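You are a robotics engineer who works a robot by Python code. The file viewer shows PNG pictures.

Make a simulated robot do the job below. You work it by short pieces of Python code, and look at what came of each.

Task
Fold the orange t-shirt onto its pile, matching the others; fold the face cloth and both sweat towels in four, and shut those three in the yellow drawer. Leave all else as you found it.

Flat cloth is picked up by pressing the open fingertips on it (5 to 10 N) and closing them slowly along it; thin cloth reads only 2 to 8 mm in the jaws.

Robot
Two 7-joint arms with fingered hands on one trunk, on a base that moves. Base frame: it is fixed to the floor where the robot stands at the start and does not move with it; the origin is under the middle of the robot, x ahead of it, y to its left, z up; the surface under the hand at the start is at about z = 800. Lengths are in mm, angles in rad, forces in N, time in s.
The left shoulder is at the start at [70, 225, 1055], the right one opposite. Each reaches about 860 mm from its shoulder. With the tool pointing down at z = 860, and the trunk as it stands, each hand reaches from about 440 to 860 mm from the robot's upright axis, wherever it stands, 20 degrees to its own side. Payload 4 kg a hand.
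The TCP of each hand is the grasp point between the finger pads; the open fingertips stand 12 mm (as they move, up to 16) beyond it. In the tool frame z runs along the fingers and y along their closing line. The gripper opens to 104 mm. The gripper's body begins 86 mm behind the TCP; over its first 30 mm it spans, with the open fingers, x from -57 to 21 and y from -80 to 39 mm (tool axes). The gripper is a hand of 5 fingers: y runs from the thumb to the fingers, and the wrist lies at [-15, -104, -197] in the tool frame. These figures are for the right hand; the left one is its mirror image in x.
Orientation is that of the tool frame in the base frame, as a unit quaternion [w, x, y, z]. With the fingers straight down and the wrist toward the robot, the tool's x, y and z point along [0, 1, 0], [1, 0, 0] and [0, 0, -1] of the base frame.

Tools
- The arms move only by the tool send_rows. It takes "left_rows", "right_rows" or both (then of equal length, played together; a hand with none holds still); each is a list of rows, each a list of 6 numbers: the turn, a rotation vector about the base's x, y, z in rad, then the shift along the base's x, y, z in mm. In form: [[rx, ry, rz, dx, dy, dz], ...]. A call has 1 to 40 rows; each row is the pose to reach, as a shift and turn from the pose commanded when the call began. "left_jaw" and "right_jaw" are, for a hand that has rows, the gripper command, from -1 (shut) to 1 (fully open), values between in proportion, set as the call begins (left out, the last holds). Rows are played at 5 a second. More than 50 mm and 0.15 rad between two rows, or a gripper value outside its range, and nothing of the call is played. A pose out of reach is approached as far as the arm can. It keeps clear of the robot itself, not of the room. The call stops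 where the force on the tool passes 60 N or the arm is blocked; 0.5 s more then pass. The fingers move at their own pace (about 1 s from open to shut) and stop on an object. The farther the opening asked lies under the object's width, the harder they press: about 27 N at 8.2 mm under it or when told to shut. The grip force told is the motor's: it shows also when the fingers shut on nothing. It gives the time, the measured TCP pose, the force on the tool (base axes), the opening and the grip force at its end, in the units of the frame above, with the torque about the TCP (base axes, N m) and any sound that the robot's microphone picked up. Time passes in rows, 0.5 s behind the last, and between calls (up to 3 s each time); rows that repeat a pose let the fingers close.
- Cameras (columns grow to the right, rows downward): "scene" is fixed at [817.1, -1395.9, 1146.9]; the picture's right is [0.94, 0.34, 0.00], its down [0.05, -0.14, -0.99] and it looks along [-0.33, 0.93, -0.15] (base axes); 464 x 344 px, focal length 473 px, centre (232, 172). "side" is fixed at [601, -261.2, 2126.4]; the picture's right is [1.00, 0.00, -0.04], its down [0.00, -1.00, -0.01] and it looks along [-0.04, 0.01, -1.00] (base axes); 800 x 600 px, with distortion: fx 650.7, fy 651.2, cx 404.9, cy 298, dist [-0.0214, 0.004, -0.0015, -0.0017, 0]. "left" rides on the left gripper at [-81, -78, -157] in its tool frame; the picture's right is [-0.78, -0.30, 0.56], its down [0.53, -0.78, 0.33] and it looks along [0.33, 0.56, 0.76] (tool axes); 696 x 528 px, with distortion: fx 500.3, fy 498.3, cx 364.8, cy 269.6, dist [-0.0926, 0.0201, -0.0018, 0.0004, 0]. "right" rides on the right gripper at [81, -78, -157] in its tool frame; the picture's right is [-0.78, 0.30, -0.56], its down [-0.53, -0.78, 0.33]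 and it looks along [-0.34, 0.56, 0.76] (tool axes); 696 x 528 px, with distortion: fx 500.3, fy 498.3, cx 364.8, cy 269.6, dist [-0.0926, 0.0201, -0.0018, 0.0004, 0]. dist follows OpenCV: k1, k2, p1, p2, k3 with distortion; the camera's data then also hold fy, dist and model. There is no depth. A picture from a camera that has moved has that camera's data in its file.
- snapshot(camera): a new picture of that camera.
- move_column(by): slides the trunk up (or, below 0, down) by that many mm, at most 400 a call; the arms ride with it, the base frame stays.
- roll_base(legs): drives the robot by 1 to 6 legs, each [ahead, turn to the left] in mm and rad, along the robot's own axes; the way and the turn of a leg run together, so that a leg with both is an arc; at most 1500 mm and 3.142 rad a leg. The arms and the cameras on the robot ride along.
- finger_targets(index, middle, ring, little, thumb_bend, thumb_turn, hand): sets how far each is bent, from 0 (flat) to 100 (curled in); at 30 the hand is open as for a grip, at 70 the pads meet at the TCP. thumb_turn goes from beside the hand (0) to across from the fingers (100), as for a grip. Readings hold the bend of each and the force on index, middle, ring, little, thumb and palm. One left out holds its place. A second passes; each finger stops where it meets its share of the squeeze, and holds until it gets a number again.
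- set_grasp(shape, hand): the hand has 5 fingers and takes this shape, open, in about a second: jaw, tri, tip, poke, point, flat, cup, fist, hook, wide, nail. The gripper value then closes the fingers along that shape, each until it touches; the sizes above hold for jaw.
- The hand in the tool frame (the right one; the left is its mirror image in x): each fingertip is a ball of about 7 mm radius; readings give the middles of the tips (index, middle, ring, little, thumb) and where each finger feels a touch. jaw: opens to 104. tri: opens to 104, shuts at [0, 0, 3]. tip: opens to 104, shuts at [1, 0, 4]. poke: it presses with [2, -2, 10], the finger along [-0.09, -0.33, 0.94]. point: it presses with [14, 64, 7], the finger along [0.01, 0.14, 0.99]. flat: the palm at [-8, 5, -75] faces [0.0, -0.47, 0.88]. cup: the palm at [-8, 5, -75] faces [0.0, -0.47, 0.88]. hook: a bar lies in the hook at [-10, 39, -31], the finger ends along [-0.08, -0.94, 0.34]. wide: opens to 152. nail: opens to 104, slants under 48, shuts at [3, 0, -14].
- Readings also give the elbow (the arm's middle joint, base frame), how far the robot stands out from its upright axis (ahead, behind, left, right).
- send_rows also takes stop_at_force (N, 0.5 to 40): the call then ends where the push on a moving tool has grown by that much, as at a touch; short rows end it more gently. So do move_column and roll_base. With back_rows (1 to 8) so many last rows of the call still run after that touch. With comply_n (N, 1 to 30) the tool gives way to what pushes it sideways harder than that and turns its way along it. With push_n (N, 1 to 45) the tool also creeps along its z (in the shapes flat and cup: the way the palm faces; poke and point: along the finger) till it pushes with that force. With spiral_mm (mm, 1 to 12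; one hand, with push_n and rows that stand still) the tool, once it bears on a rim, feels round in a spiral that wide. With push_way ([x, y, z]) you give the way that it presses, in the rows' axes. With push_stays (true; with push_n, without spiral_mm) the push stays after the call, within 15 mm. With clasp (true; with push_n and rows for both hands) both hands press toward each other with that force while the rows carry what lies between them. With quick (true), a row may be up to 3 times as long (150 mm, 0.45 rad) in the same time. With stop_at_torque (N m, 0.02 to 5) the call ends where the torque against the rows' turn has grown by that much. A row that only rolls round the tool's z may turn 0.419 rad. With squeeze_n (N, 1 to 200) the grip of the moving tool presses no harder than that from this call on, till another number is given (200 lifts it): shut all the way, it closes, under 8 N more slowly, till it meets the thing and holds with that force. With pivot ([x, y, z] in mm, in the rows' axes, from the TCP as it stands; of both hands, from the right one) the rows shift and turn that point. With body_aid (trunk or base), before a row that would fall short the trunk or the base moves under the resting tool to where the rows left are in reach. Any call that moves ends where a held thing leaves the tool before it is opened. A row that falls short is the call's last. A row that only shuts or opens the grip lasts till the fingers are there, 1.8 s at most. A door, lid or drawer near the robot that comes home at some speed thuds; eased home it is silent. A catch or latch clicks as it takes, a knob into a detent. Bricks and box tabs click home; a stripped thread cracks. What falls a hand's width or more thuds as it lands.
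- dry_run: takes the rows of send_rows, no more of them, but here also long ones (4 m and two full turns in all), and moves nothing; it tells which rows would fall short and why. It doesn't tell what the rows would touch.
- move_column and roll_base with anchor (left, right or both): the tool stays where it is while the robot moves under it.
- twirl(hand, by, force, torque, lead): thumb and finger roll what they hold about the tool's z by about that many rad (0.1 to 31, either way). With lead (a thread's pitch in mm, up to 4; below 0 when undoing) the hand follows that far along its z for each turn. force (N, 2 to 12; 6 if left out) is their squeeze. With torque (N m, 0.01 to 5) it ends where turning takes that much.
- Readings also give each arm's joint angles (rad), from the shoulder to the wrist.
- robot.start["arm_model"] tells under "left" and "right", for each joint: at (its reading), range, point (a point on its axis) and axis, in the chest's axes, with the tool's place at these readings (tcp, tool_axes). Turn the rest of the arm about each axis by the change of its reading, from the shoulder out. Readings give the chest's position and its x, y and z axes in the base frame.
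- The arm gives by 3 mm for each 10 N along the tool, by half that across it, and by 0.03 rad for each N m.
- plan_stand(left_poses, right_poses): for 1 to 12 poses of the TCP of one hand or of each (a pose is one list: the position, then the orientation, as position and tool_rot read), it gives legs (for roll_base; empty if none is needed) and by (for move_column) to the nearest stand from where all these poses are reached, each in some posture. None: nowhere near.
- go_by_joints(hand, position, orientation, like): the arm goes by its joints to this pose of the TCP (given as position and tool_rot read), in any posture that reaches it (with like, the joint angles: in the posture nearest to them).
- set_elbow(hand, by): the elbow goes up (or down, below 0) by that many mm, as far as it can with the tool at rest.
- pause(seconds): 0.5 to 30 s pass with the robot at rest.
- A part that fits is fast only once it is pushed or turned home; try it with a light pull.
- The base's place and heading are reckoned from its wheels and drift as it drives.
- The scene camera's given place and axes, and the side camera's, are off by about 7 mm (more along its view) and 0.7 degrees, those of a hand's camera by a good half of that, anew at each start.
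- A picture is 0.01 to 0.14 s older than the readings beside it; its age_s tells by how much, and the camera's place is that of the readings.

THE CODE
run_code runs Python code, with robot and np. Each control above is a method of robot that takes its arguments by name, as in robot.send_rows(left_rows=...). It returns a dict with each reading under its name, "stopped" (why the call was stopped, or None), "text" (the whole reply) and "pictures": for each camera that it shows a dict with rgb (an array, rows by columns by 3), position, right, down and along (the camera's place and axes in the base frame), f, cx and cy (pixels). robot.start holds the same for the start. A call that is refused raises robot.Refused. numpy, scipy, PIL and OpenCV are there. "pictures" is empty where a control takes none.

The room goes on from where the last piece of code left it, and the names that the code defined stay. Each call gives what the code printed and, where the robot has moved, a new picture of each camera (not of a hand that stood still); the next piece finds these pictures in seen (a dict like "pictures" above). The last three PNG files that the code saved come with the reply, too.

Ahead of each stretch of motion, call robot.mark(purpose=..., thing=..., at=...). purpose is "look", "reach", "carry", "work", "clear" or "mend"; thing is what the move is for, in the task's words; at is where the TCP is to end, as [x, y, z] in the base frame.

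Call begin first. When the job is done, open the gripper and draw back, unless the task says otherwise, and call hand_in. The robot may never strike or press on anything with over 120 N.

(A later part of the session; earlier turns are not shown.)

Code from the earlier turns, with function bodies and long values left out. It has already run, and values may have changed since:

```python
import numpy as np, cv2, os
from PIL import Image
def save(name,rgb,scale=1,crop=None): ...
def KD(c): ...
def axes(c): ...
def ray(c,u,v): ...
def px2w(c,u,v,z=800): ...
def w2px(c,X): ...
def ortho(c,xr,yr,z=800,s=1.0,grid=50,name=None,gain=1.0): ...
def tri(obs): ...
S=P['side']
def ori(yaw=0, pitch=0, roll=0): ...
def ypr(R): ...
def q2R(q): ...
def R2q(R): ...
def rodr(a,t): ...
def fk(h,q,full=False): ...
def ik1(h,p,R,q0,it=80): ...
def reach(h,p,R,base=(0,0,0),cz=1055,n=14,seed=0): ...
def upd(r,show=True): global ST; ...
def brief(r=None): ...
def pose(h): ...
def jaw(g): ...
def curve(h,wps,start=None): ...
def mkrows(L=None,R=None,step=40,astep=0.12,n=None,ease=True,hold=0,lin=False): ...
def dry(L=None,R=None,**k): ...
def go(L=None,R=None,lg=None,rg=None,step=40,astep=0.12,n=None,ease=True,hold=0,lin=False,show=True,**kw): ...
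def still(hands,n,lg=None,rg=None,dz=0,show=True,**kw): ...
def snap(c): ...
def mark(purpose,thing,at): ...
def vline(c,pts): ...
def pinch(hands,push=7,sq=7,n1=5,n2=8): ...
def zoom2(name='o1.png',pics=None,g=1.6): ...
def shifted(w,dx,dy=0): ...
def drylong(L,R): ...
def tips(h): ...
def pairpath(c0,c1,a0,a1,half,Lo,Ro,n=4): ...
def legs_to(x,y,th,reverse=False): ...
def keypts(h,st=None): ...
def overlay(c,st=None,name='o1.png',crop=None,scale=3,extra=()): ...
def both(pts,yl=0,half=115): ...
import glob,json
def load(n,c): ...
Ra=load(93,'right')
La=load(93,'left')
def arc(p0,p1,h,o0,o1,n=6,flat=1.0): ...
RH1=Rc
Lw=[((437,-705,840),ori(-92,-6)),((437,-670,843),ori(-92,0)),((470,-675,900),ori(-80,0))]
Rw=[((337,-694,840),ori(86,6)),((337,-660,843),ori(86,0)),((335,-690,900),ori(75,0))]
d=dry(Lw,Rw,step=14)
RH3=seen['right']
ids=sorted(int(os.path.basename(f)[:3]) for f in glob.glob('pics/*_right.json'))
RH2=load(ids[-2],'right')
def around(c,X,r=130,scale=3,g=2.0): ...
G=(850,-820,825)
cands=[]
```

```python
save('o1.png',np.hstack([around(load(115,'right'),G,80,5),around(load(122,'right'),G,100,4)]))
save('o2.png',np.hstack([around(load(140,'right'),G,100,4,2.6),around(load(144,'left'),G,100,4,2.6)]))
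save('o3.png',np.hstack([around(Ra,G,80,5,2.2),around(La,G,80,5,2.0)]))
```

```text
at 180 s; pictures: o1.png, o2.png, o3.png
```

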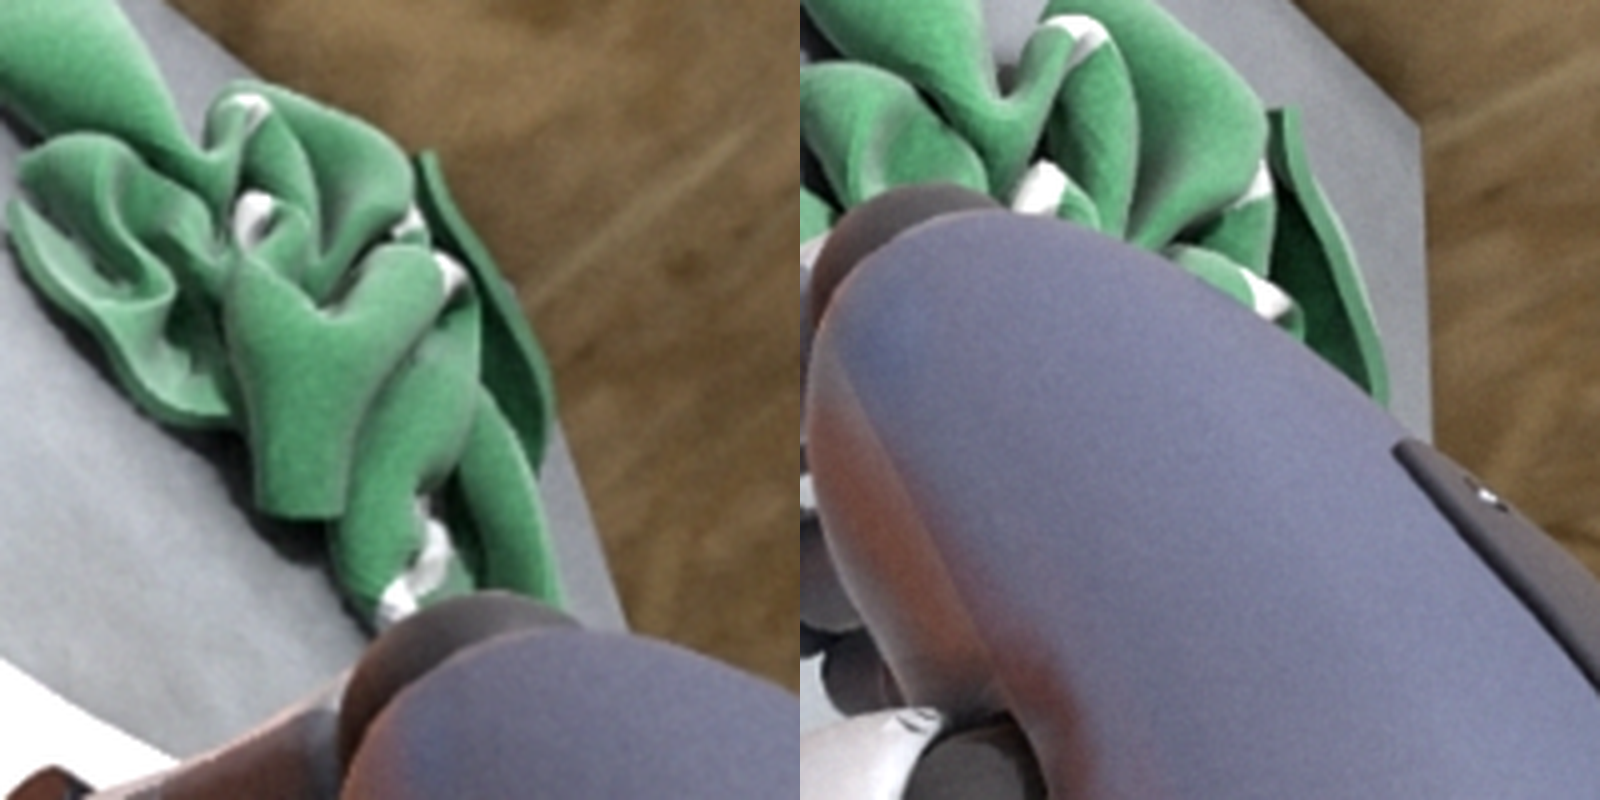

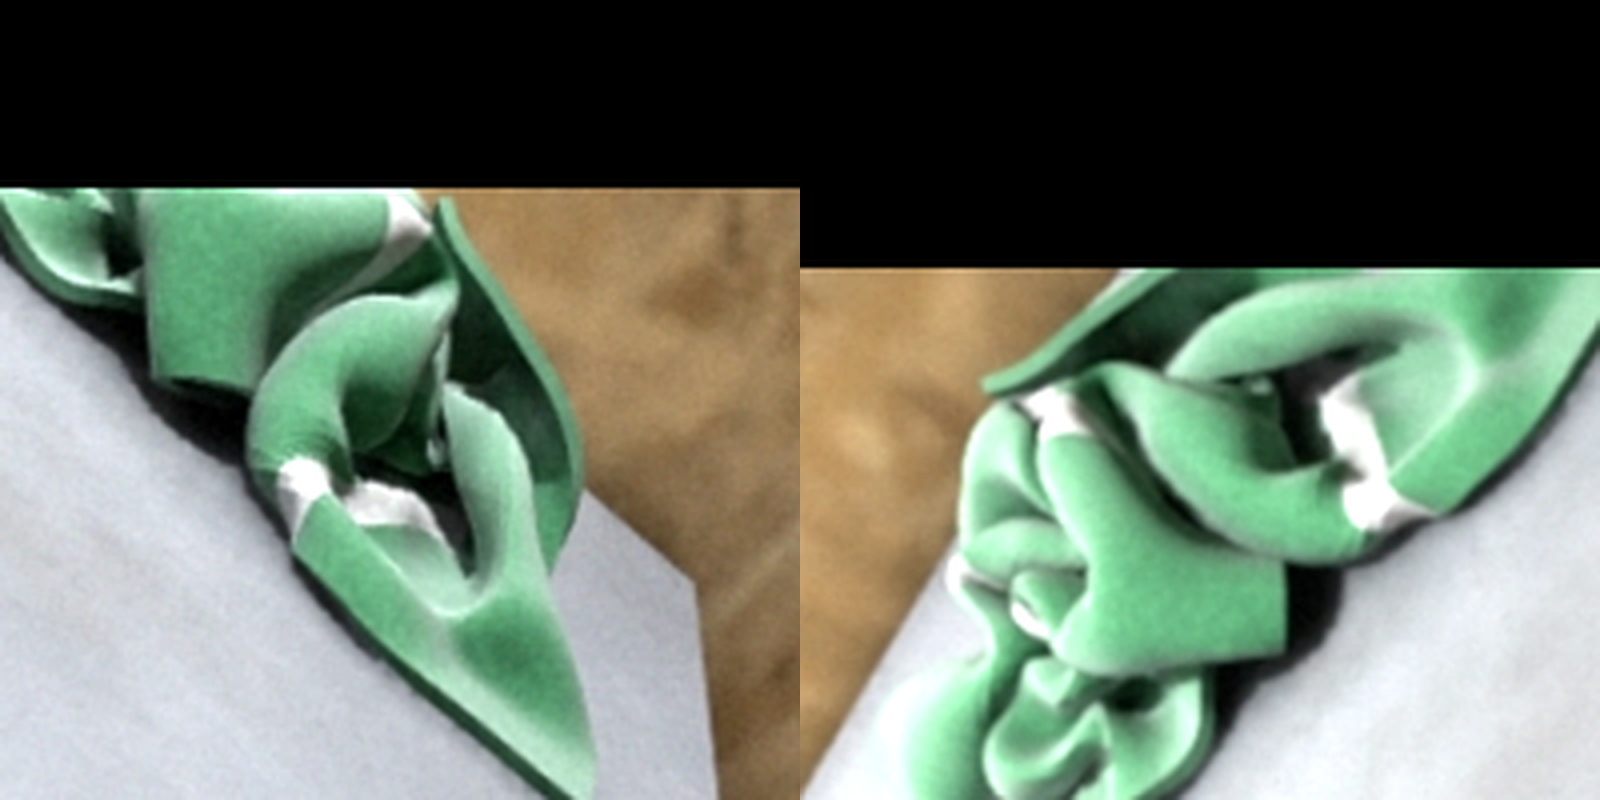

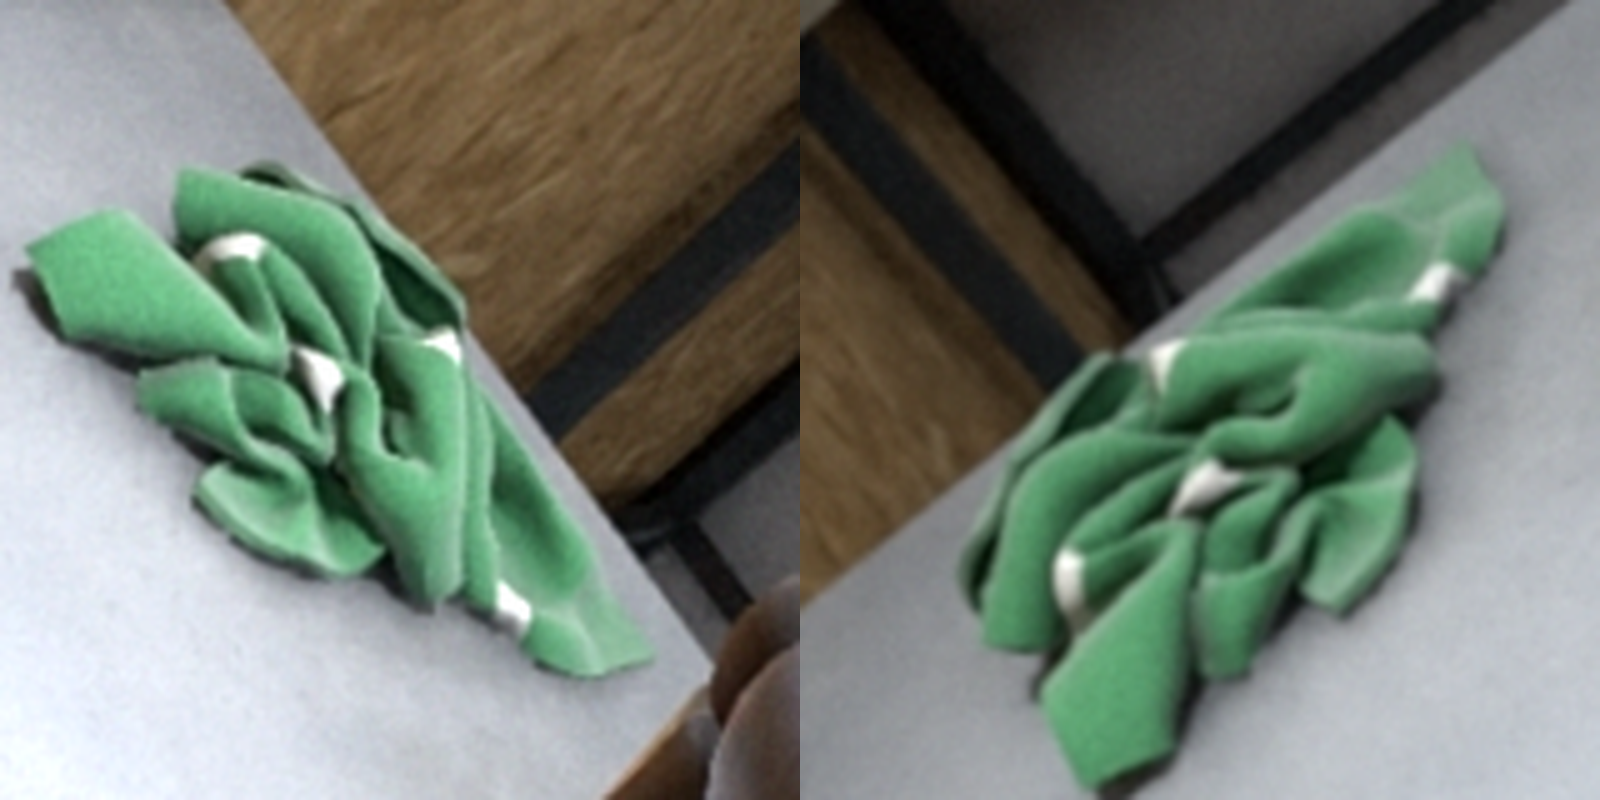

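```python
print(reach('right',(737,-890,813),ori(-70,3),(203,-560,-37.7),1240,n=20))
mark('reach','green sweat towel',(737,-890,813))
r=upd(robot.roll_base(legs=[[120,0]]),False)
Lw=[((600,-640,990),ori(-60)),((600,-520,1050),ori(-40,-10))]
Rw=[((520,-860,930),ori(20)),((730,-888,920),ori(-70,3))]
d=dry(Lw,Rw,astep=0.14,step=45)
if 'every row' in d['text']:
    go(Lw,Rw,rg=34,astep=0.14,step=45,show=False)
    r=upd(robot.move_column(by=-60))
    ortho(snap('right'),(660,900),(-980,-760),z=804,s=4,name='o1.png',gain=2,grid=20)
```

```text
(0.19, [1.08, -0.22, -1.46, 0.72, 0.48, -1.37, 1.66], [398.0, -881.0, 1091.0])
dry 22 rows: left hand would fall short: row 9, 10, 11, 12, 13, 14, 15, 16, 17, 18, 19, 20, 21, 22 (row 9: joint 4 at its end (1 is at the shoulder); short by 11.0 mm and 0.035 rad; the last pose is in reach with the trunk moved by -300.0 mm; with body_aid the robot looks for a place from which the rows are in reach)
left fingertips at the last pose, as now bent (base frame): [[616.0, -541.0, 1049.0], [627.0, -528.0, 1049.0], [638.0, -516.0, 1052.0], [648.0, -504.0, 1065.0], [583.0, -506.0, 1041.0]]
right fingertips at the last pose, as now bent (base frame): [[745.0, -909.0, 914.0], [729.0, -915.0, 914.0], [714.0, -921.0, 918.0], [701.0, -929.0, 931.0], [722.0, -865.0, 918.0]]
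at 181 s; pictures: scene, right, left, side
```

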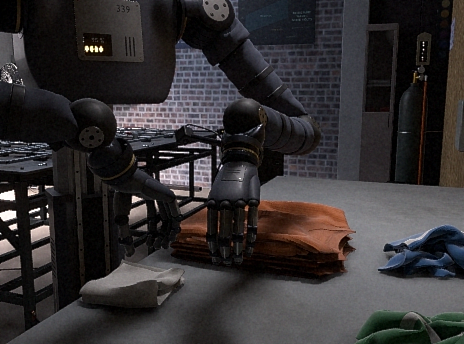

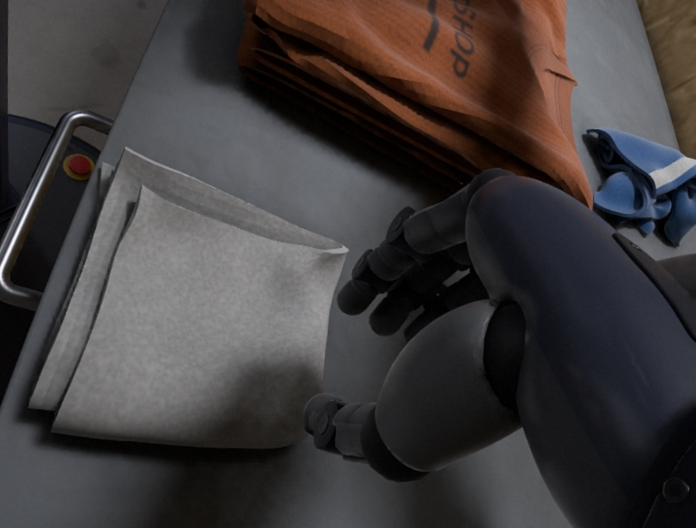

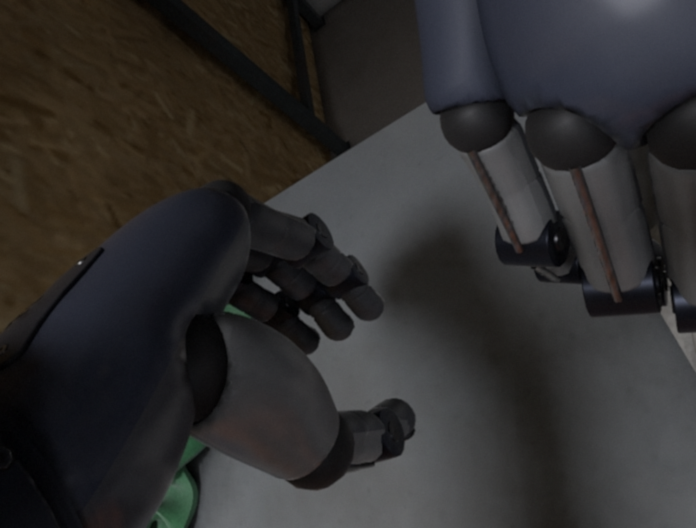

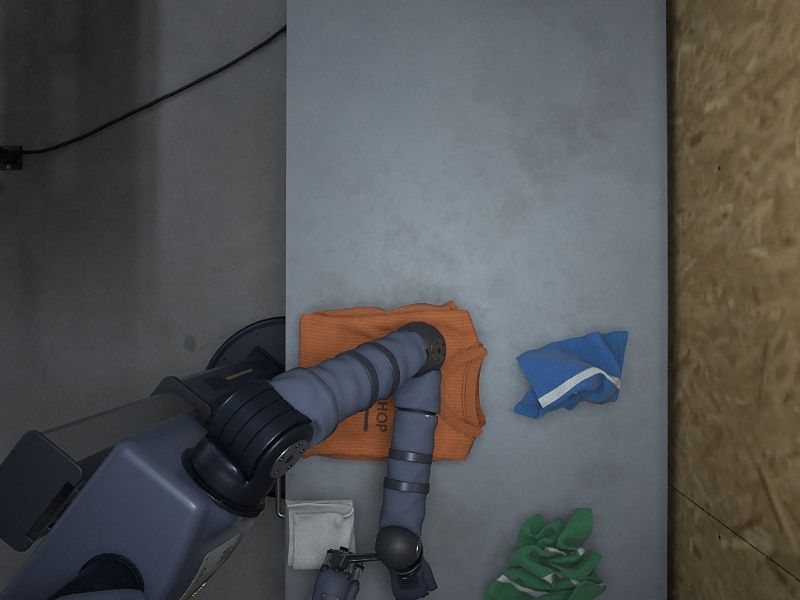

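```python
Lw=[((680,-680,980),ori(-60)),((790,-610,1040),ori(-35,-10))]
d=dry(Lw,Rw,astep=0.14,step=45)
if 'every row' in d['text']:
    go(Lw,Rw,rg=34,astep=0.14,step=45,show=False)
    r=upd(robot.move_column(by=-60))
    ortho(snap('right'),(660,900),(-980,-760),z=804,s=4,name='o1.png',gain=2,grid=20)
```

```text
dry 22 rows: every row is in reach
left fingertips at the last pose, as now bent (base frame): [[808.0, -630.0, 1039.0], [818.0, -616.0, 1039.0], [827.0, -603.0, 1042.0], [836.0, -590.0, 1055.0], [772.0, -597.0, 1031.0]]
right fingertips at the last pose, as now bent (base frame): [[745.0, -909.0, 914.0], [729.0, -915.0, 914.0], [714.0, -921.0, 918.0], [701.0, -929.0, 931.0], [722.0, -865.0, 918.0]]
t 187.7 stopped: None base [204.0, -557.9, -0.668] chest z 1240.0
  L [ 792.4 -610.9  979.6] ypr [-35.3 -10.    0.1] F [ 2.2 -2.3 -0.2] gap 35.0 grip 0.0 ff [0.0, 0.0, 0.1, 0.0, 0.1, 0.0] elb [616.0, -222.0, 1103.0]
  R [ 731.5 -888.9  859.8] ypr [-69.7   3.1  -0. ] F [ 1.2  0.5 -1. ] gap 33.2 grip 0.1 ff [0.0, 0.0, 0.1, 0.1, 0.1, 0.0] elb [390.0, -899.0, 1093.0]
at 188 s; pictures: scene, right, left, side, o1.png
```

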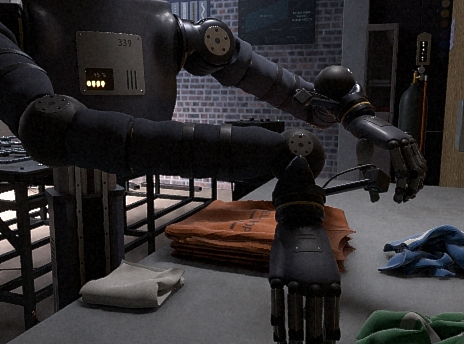

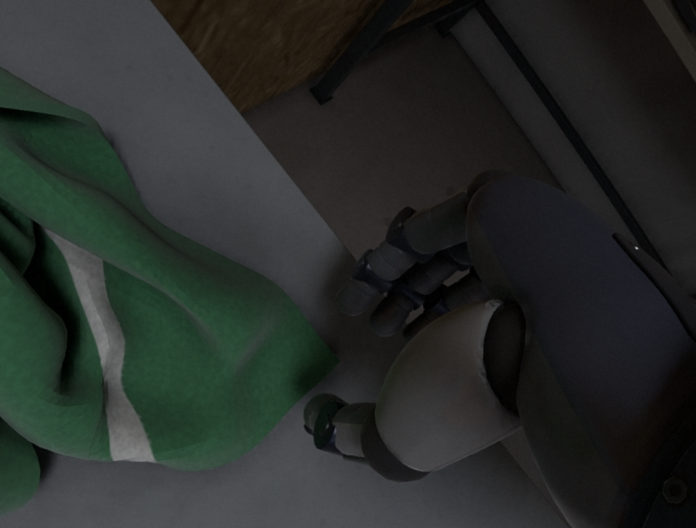

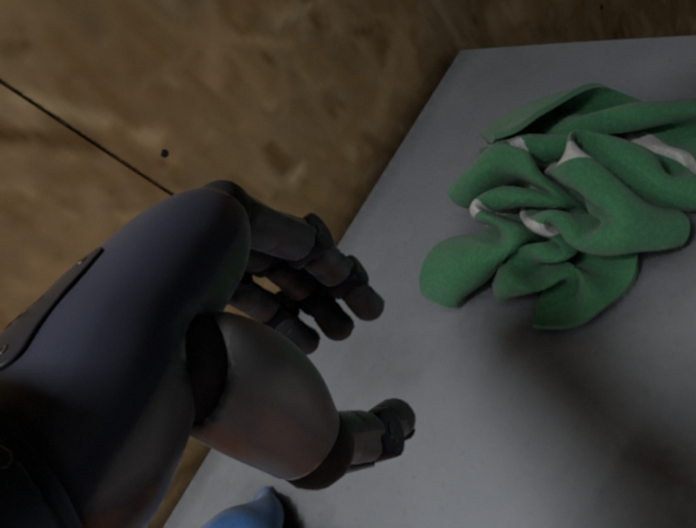

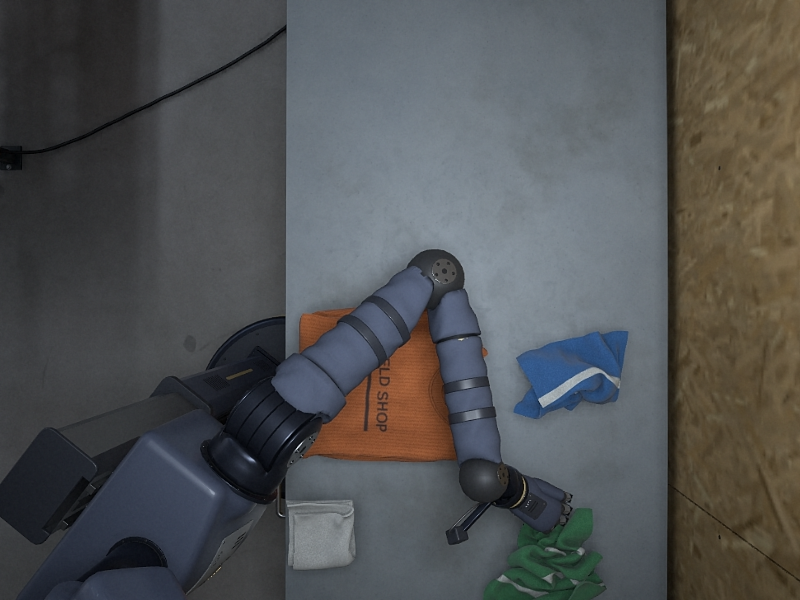

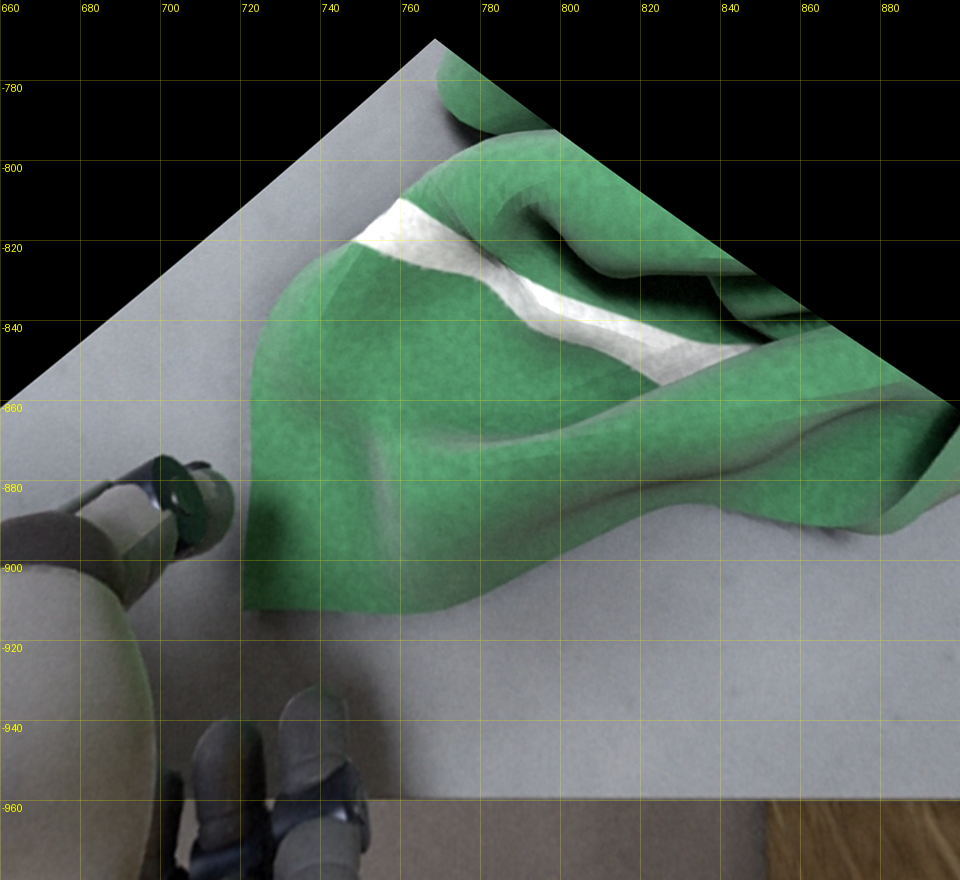

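```python
Lc=seen['left'];Rc=seen['right'];S8=seen['side'];LG=Lc
save('o1.png',np.clip(Lc['rgb'][60:220,440:696]*2.6,0,255),5.5)
save('o2.png',np.clip(Rc['rgb'][30:330,0:300]*3.0,0,255),3.5)
save('o3.png',np.clip(S8['rgb'][530:600,540:630]*2.2,0,255),12)
c122=load(122,'right');c115=load(115,'right');c140=load(140,'right');c144=load(144,'left')
def inv(c,X,r,scale,u,v):
    uu,vv=w2px(c,X)[0]; return int(uu)-r+u/scale-0.5,int(vv)-r+v/scale-0.5
obs=[(Lc,482,134),(S8,605.5,586.5),(c122,*inv(c122,G,100,4,478,110)),(c115,*inv(c115,G,80,5,428,152)),(c144,*inv(c144,G,100,4,185,383))]
print(w2px(S8,(957,-823,820)))
print(tri(obs));print(tri([obs[0]]+obs[2:]))
```

```text
[[606.  587.7]]
(array([ 937.9, -807.1,  854.6]), [array([-4.9, -2.4]), array([-4.5,  0.6]), array([ 0.2, -7.4]), array([-5.5,  0.8]), array([ 2.6, -6.1])])
(array([ 918.2, -799.1,  862.3]), [array([5.2, 1.1]), array([ 1.7, -3.2]), array([-3.3,  0.5]), array([-1.5, -3.9])])
at 188 s; pictures: o1.png, o2.png, o3.png
```

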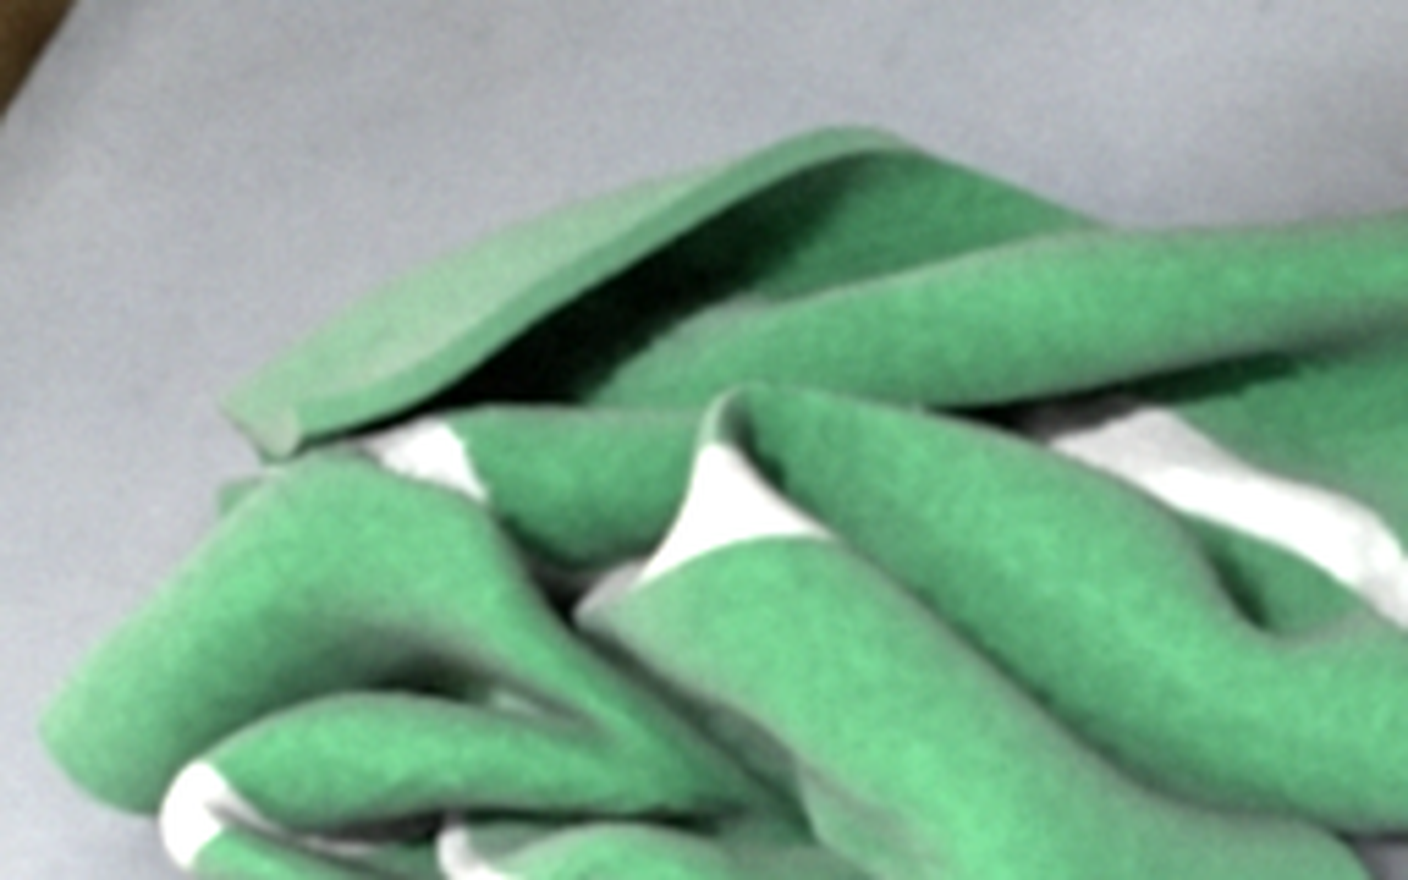

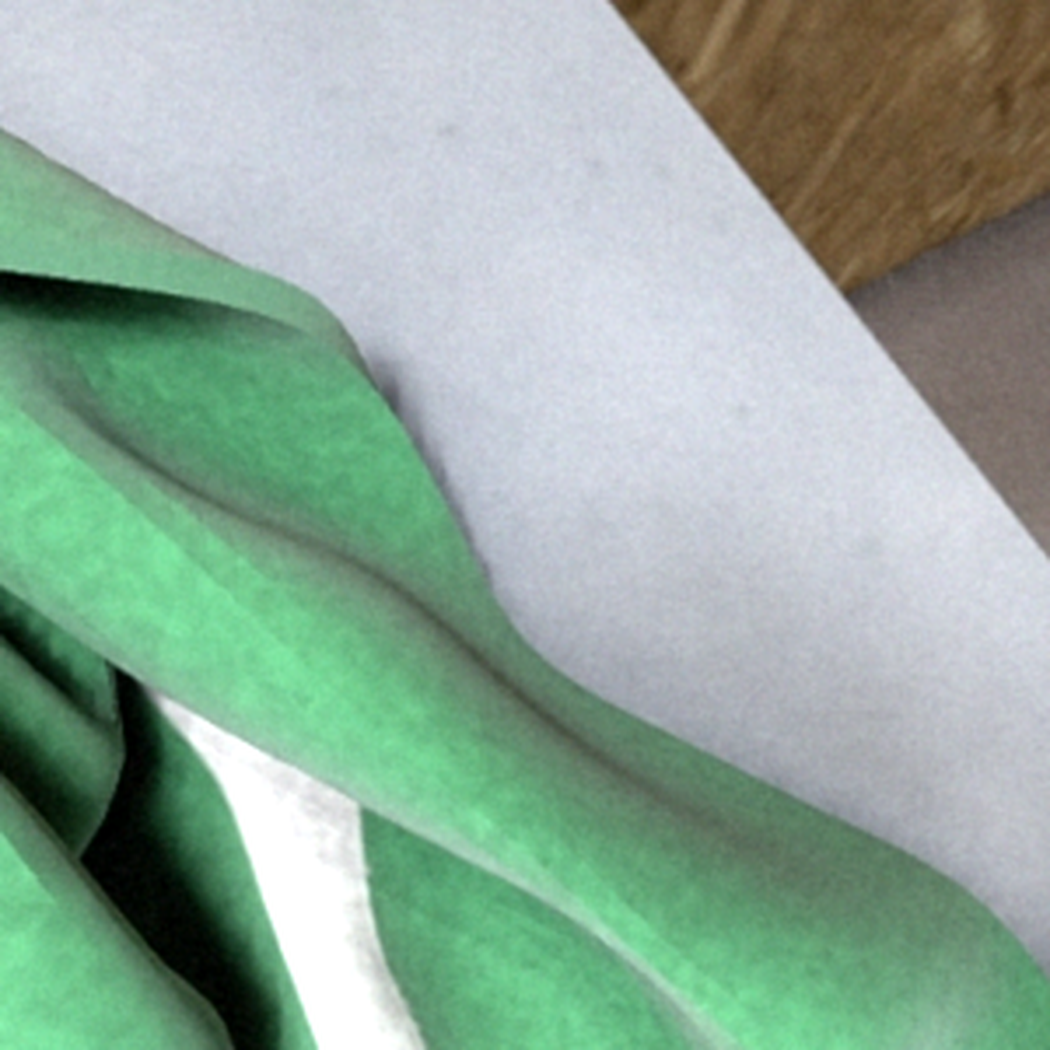

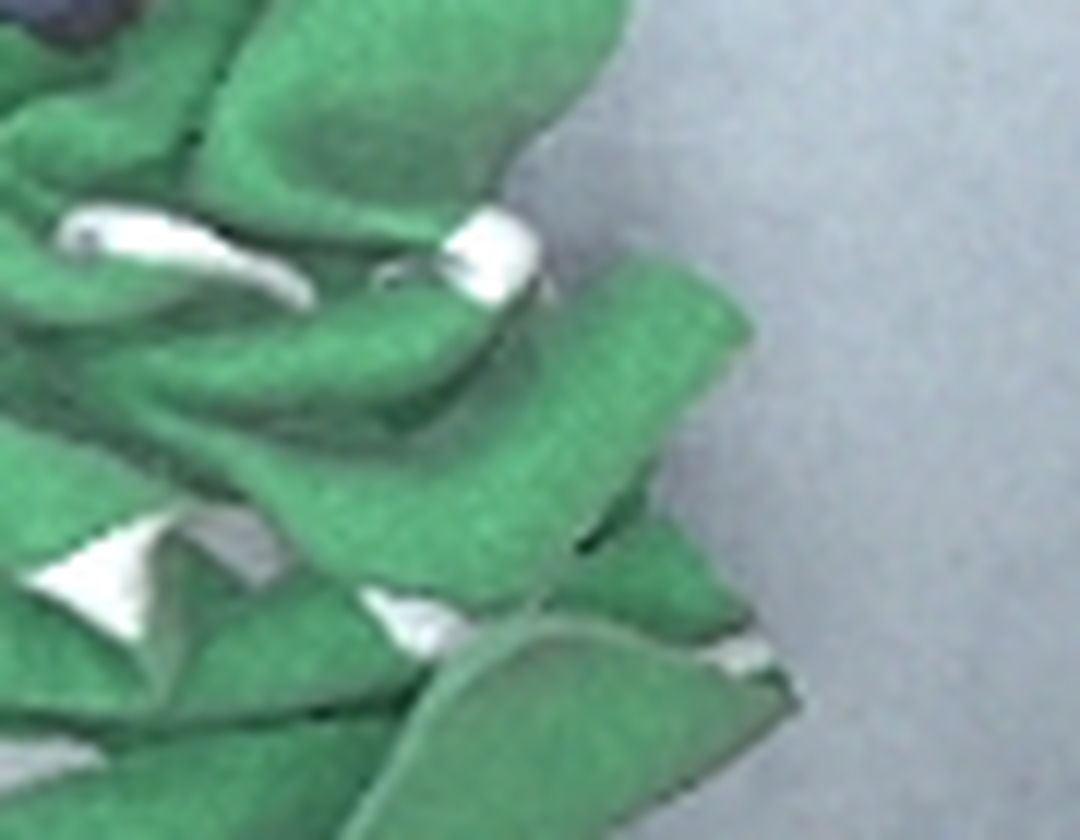

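```python
go(None,[((738,-895,822),ori(-72,3))],step=20,show=False)
r=pinch(('right',),push=8,n1=6,n2=8)
print(tips('right'))
zoom2('o1.png',{'right':snap('right')},g=3)
```

```text
t 192.6 stopped: None base [204.0, -557.9, -0.668] chest z 1240.8
  L [ 791.1 -610.9  979.1] ypr [-35.3 -10.1   0.1] F [ 1.6 -1.7 -0.2] gap 35.0 grip 0.1 ff [0.0, 0.1, 0.0, 0.0, 0.1, 0.0] elb [616.0, -222.0, 1103.0]
  R [ 738.1 -894.6  814.5] ypr [-72.2   2.7   0.5] F [1.9 0.3 7.3] gap 0.5 grip 5.4 ff [0.1, 0.0, 0.0, 0.0, 0.0, 0.1] elb [400.0, -874.0, 1097.0]
  >> right joints allow a turn about the tool's z of: [0.0, -1.92]
[[ 744.7 -893.5  810.2]
 [ 727.5 -899.4  810.4]
 [ 712.  -903.3  813.2]
 [ 697.8 -909.1  825.8]
 [ 733.3 -879.4  811.4]]
at 193 s; pictures: scene, right, side, o1.png
```

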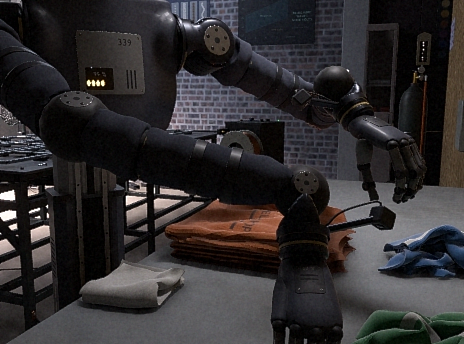

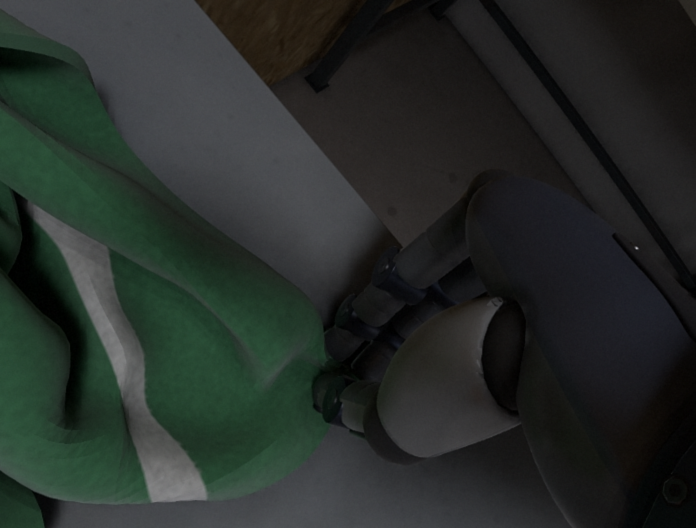

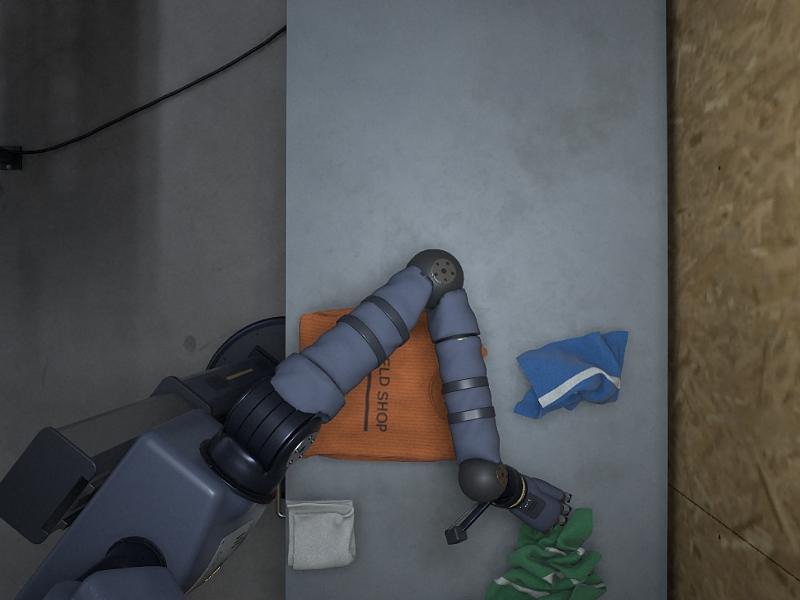

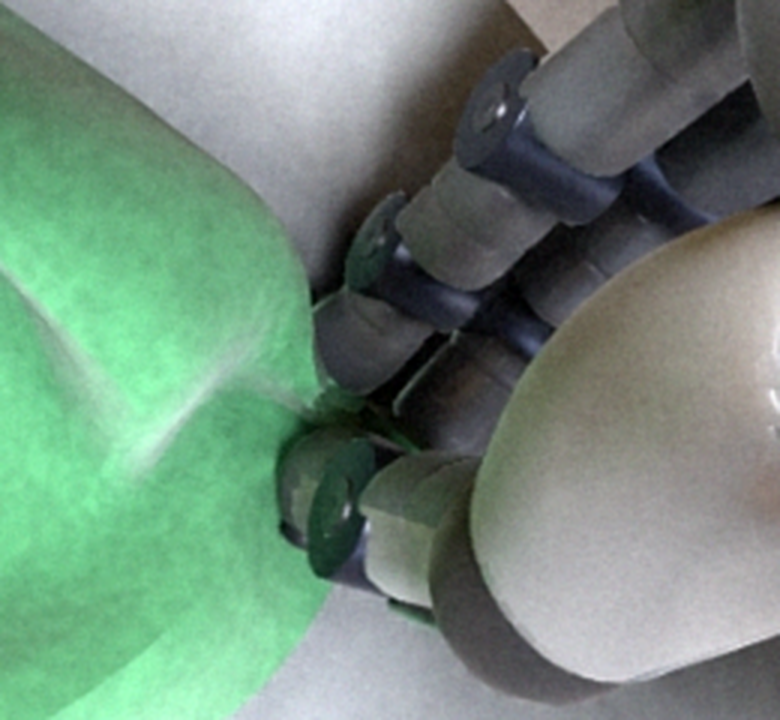

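```python
mark('carry','green sweat towel',(650,-150,1440))
Rw=[((742,-890,870),ori(-68,0)),((765,-860,1020),ori(-52,-12)),((765,-840,1230),ori(-38,-30))]
d=dry(None,Rw,step=28)
if 'every row' in d['text']:
    r=go(None,Rw,step=28,squeeze_n=14)
    save('o1.png',np.clip(snap('left')['rgb']*2,0,255),1.5)
```

```text
dry 19 rows: every row is in reach
right fingertips at the last pose, as now bent (base frame): [[771.0, -837.0, 1223.0], [759.0, -851.0, 1223.0], [747.0, -861.0, 1226.0], [735.0, -870.0, 1238.0], [754.0, -832.0, 1215.0]]
t 196.9 stopped: None base [203.9, -557.9, -0.668] chest z 1240.2
  L [ 791.7 -611.3  978.7] ypr [-35.3 -10.    0.1] F [ 1.7 -3.5 -1.6] gap 35.0 grip 0.0 ff [0.1, 0.0, 0.1, 0.0, 0.0, 0.0] elb [616.0, -222.0, 1103.0]
  R [ 764.5 -839.4 1226. ] ypr [-37.8 -29.8  -0.6] F [ 2.2  0.  -2.6] gap 0.0 grip 13.6 ff [0.0, 0.0, 0.1, 0.0, 0.1, 0.0] elb [389.0, -953.0, 1320.0]
  >> right joints allow a turn about the tool's z of: [0.873, -2.443]
at 197 s; pictures: scene, right, side, o1.png
```

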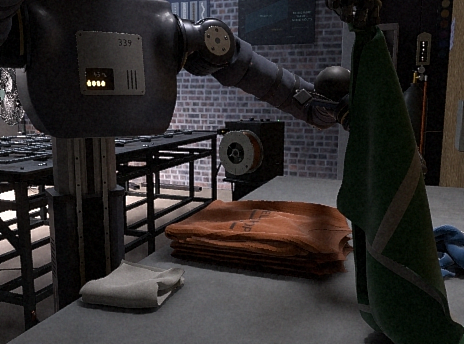

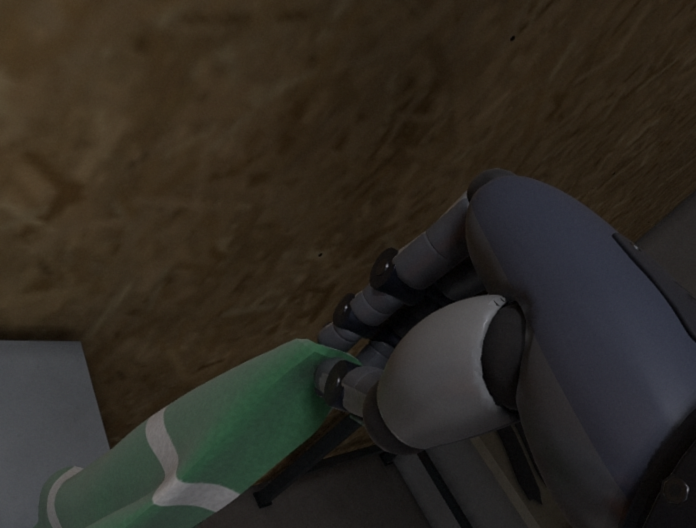

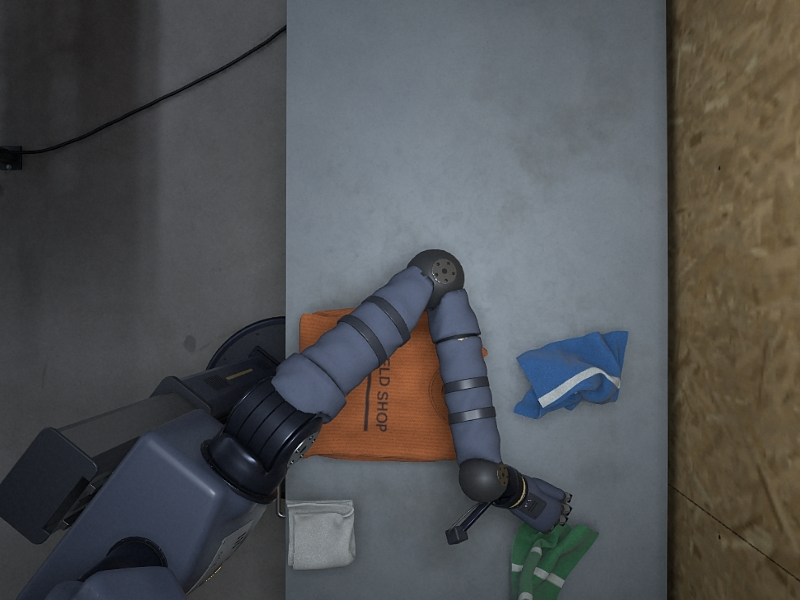

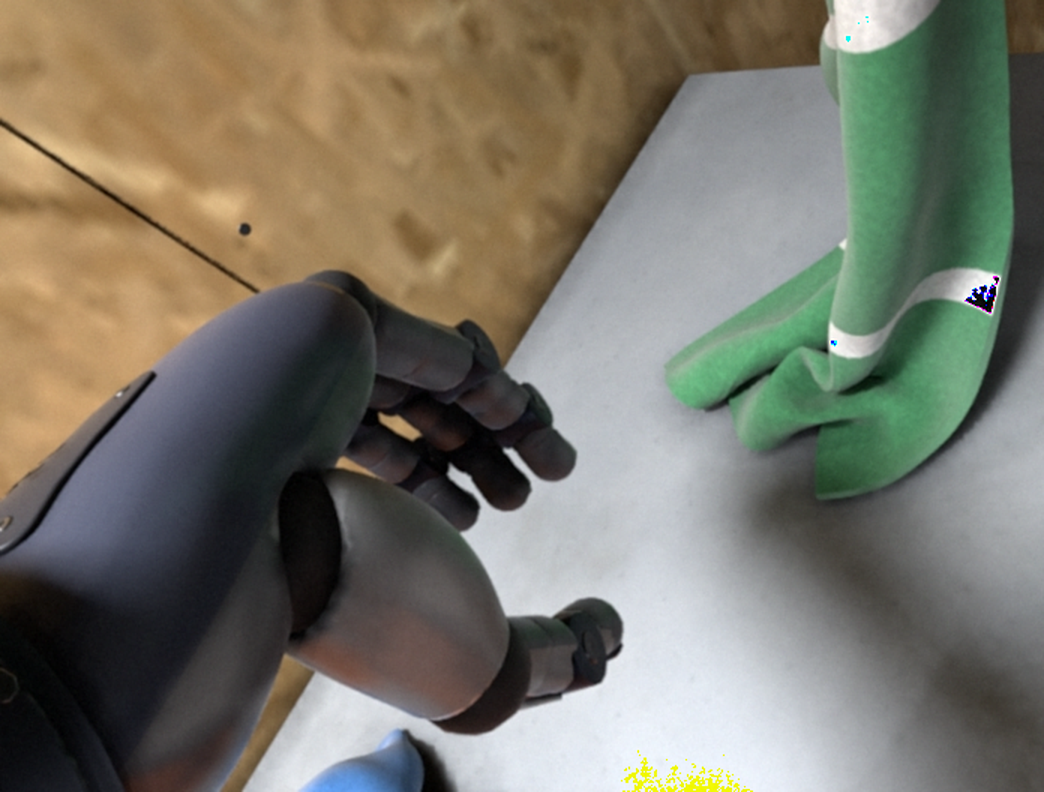

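```python
r=upd(robot.move_column(by=200),False)
Rw=[((715,-850,1505),ori(-38,-35))]
Lw=[((730,-560,1190),ori(-38,-20))]
d=dry(Lw,Rw)
if 'every row' in d['text']:
    go(Lw,Rw,step=30)
    save('o1.png',np.clip(snap('scene')['rgb']*3.0,0,255),3)
```

```text
dry 4 rows: every row is in reach
left fingertips at the last pose, as now bent (base frame): [[745.0, -579.0, 1195.0], [755.0, -566.0, 1195.0], [765.0, -553.0, 1198.0], [773.0, -539.0, 1211.0], [712.0, -546.0, 1179.0]]
right fingertips at the last pose, as now bent (base frame): [[723.0, -848.0, 1506.0], [710.0, -860.0, 1502.0], [698.0, -871.0, 1506.0], [684.0, -880.0, 1517.0], [710.0, -844.0, 1498.0]]
t 204.4 stopped: None base [203.9, -557.9, -0.667] chest z 1441.5
  L [ 730.3 -559.5 1190.6] ypr [-37.8 -19.8  -0.5] F [ 1.3 -2.8 -0.6] gap 35.0 grip 0.1 ff [0.1, 0.0, 0.0, 0.0, 0.0, 0.1] elb [528.0, -146.0, 1327.0]
  R [ 712.5 -848.6 1506.9] ypr [-38.1 -35.2   0.1] F [ 3.3 -0.1 -2. ] gap 0.0 grip 14.0 ff [0.1, 0.1, 0.1, 0.0, 0.0, 0.0] elb [356.0, -979.0, 1557.0]
  >> left joints allow a turn about the tool's z of: [0.524, 0.0] | right joints allow a turn about the tool's z of: [1.222, -2.793]
at 205 s; pictures: scene, right, left, side, o1.png
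```

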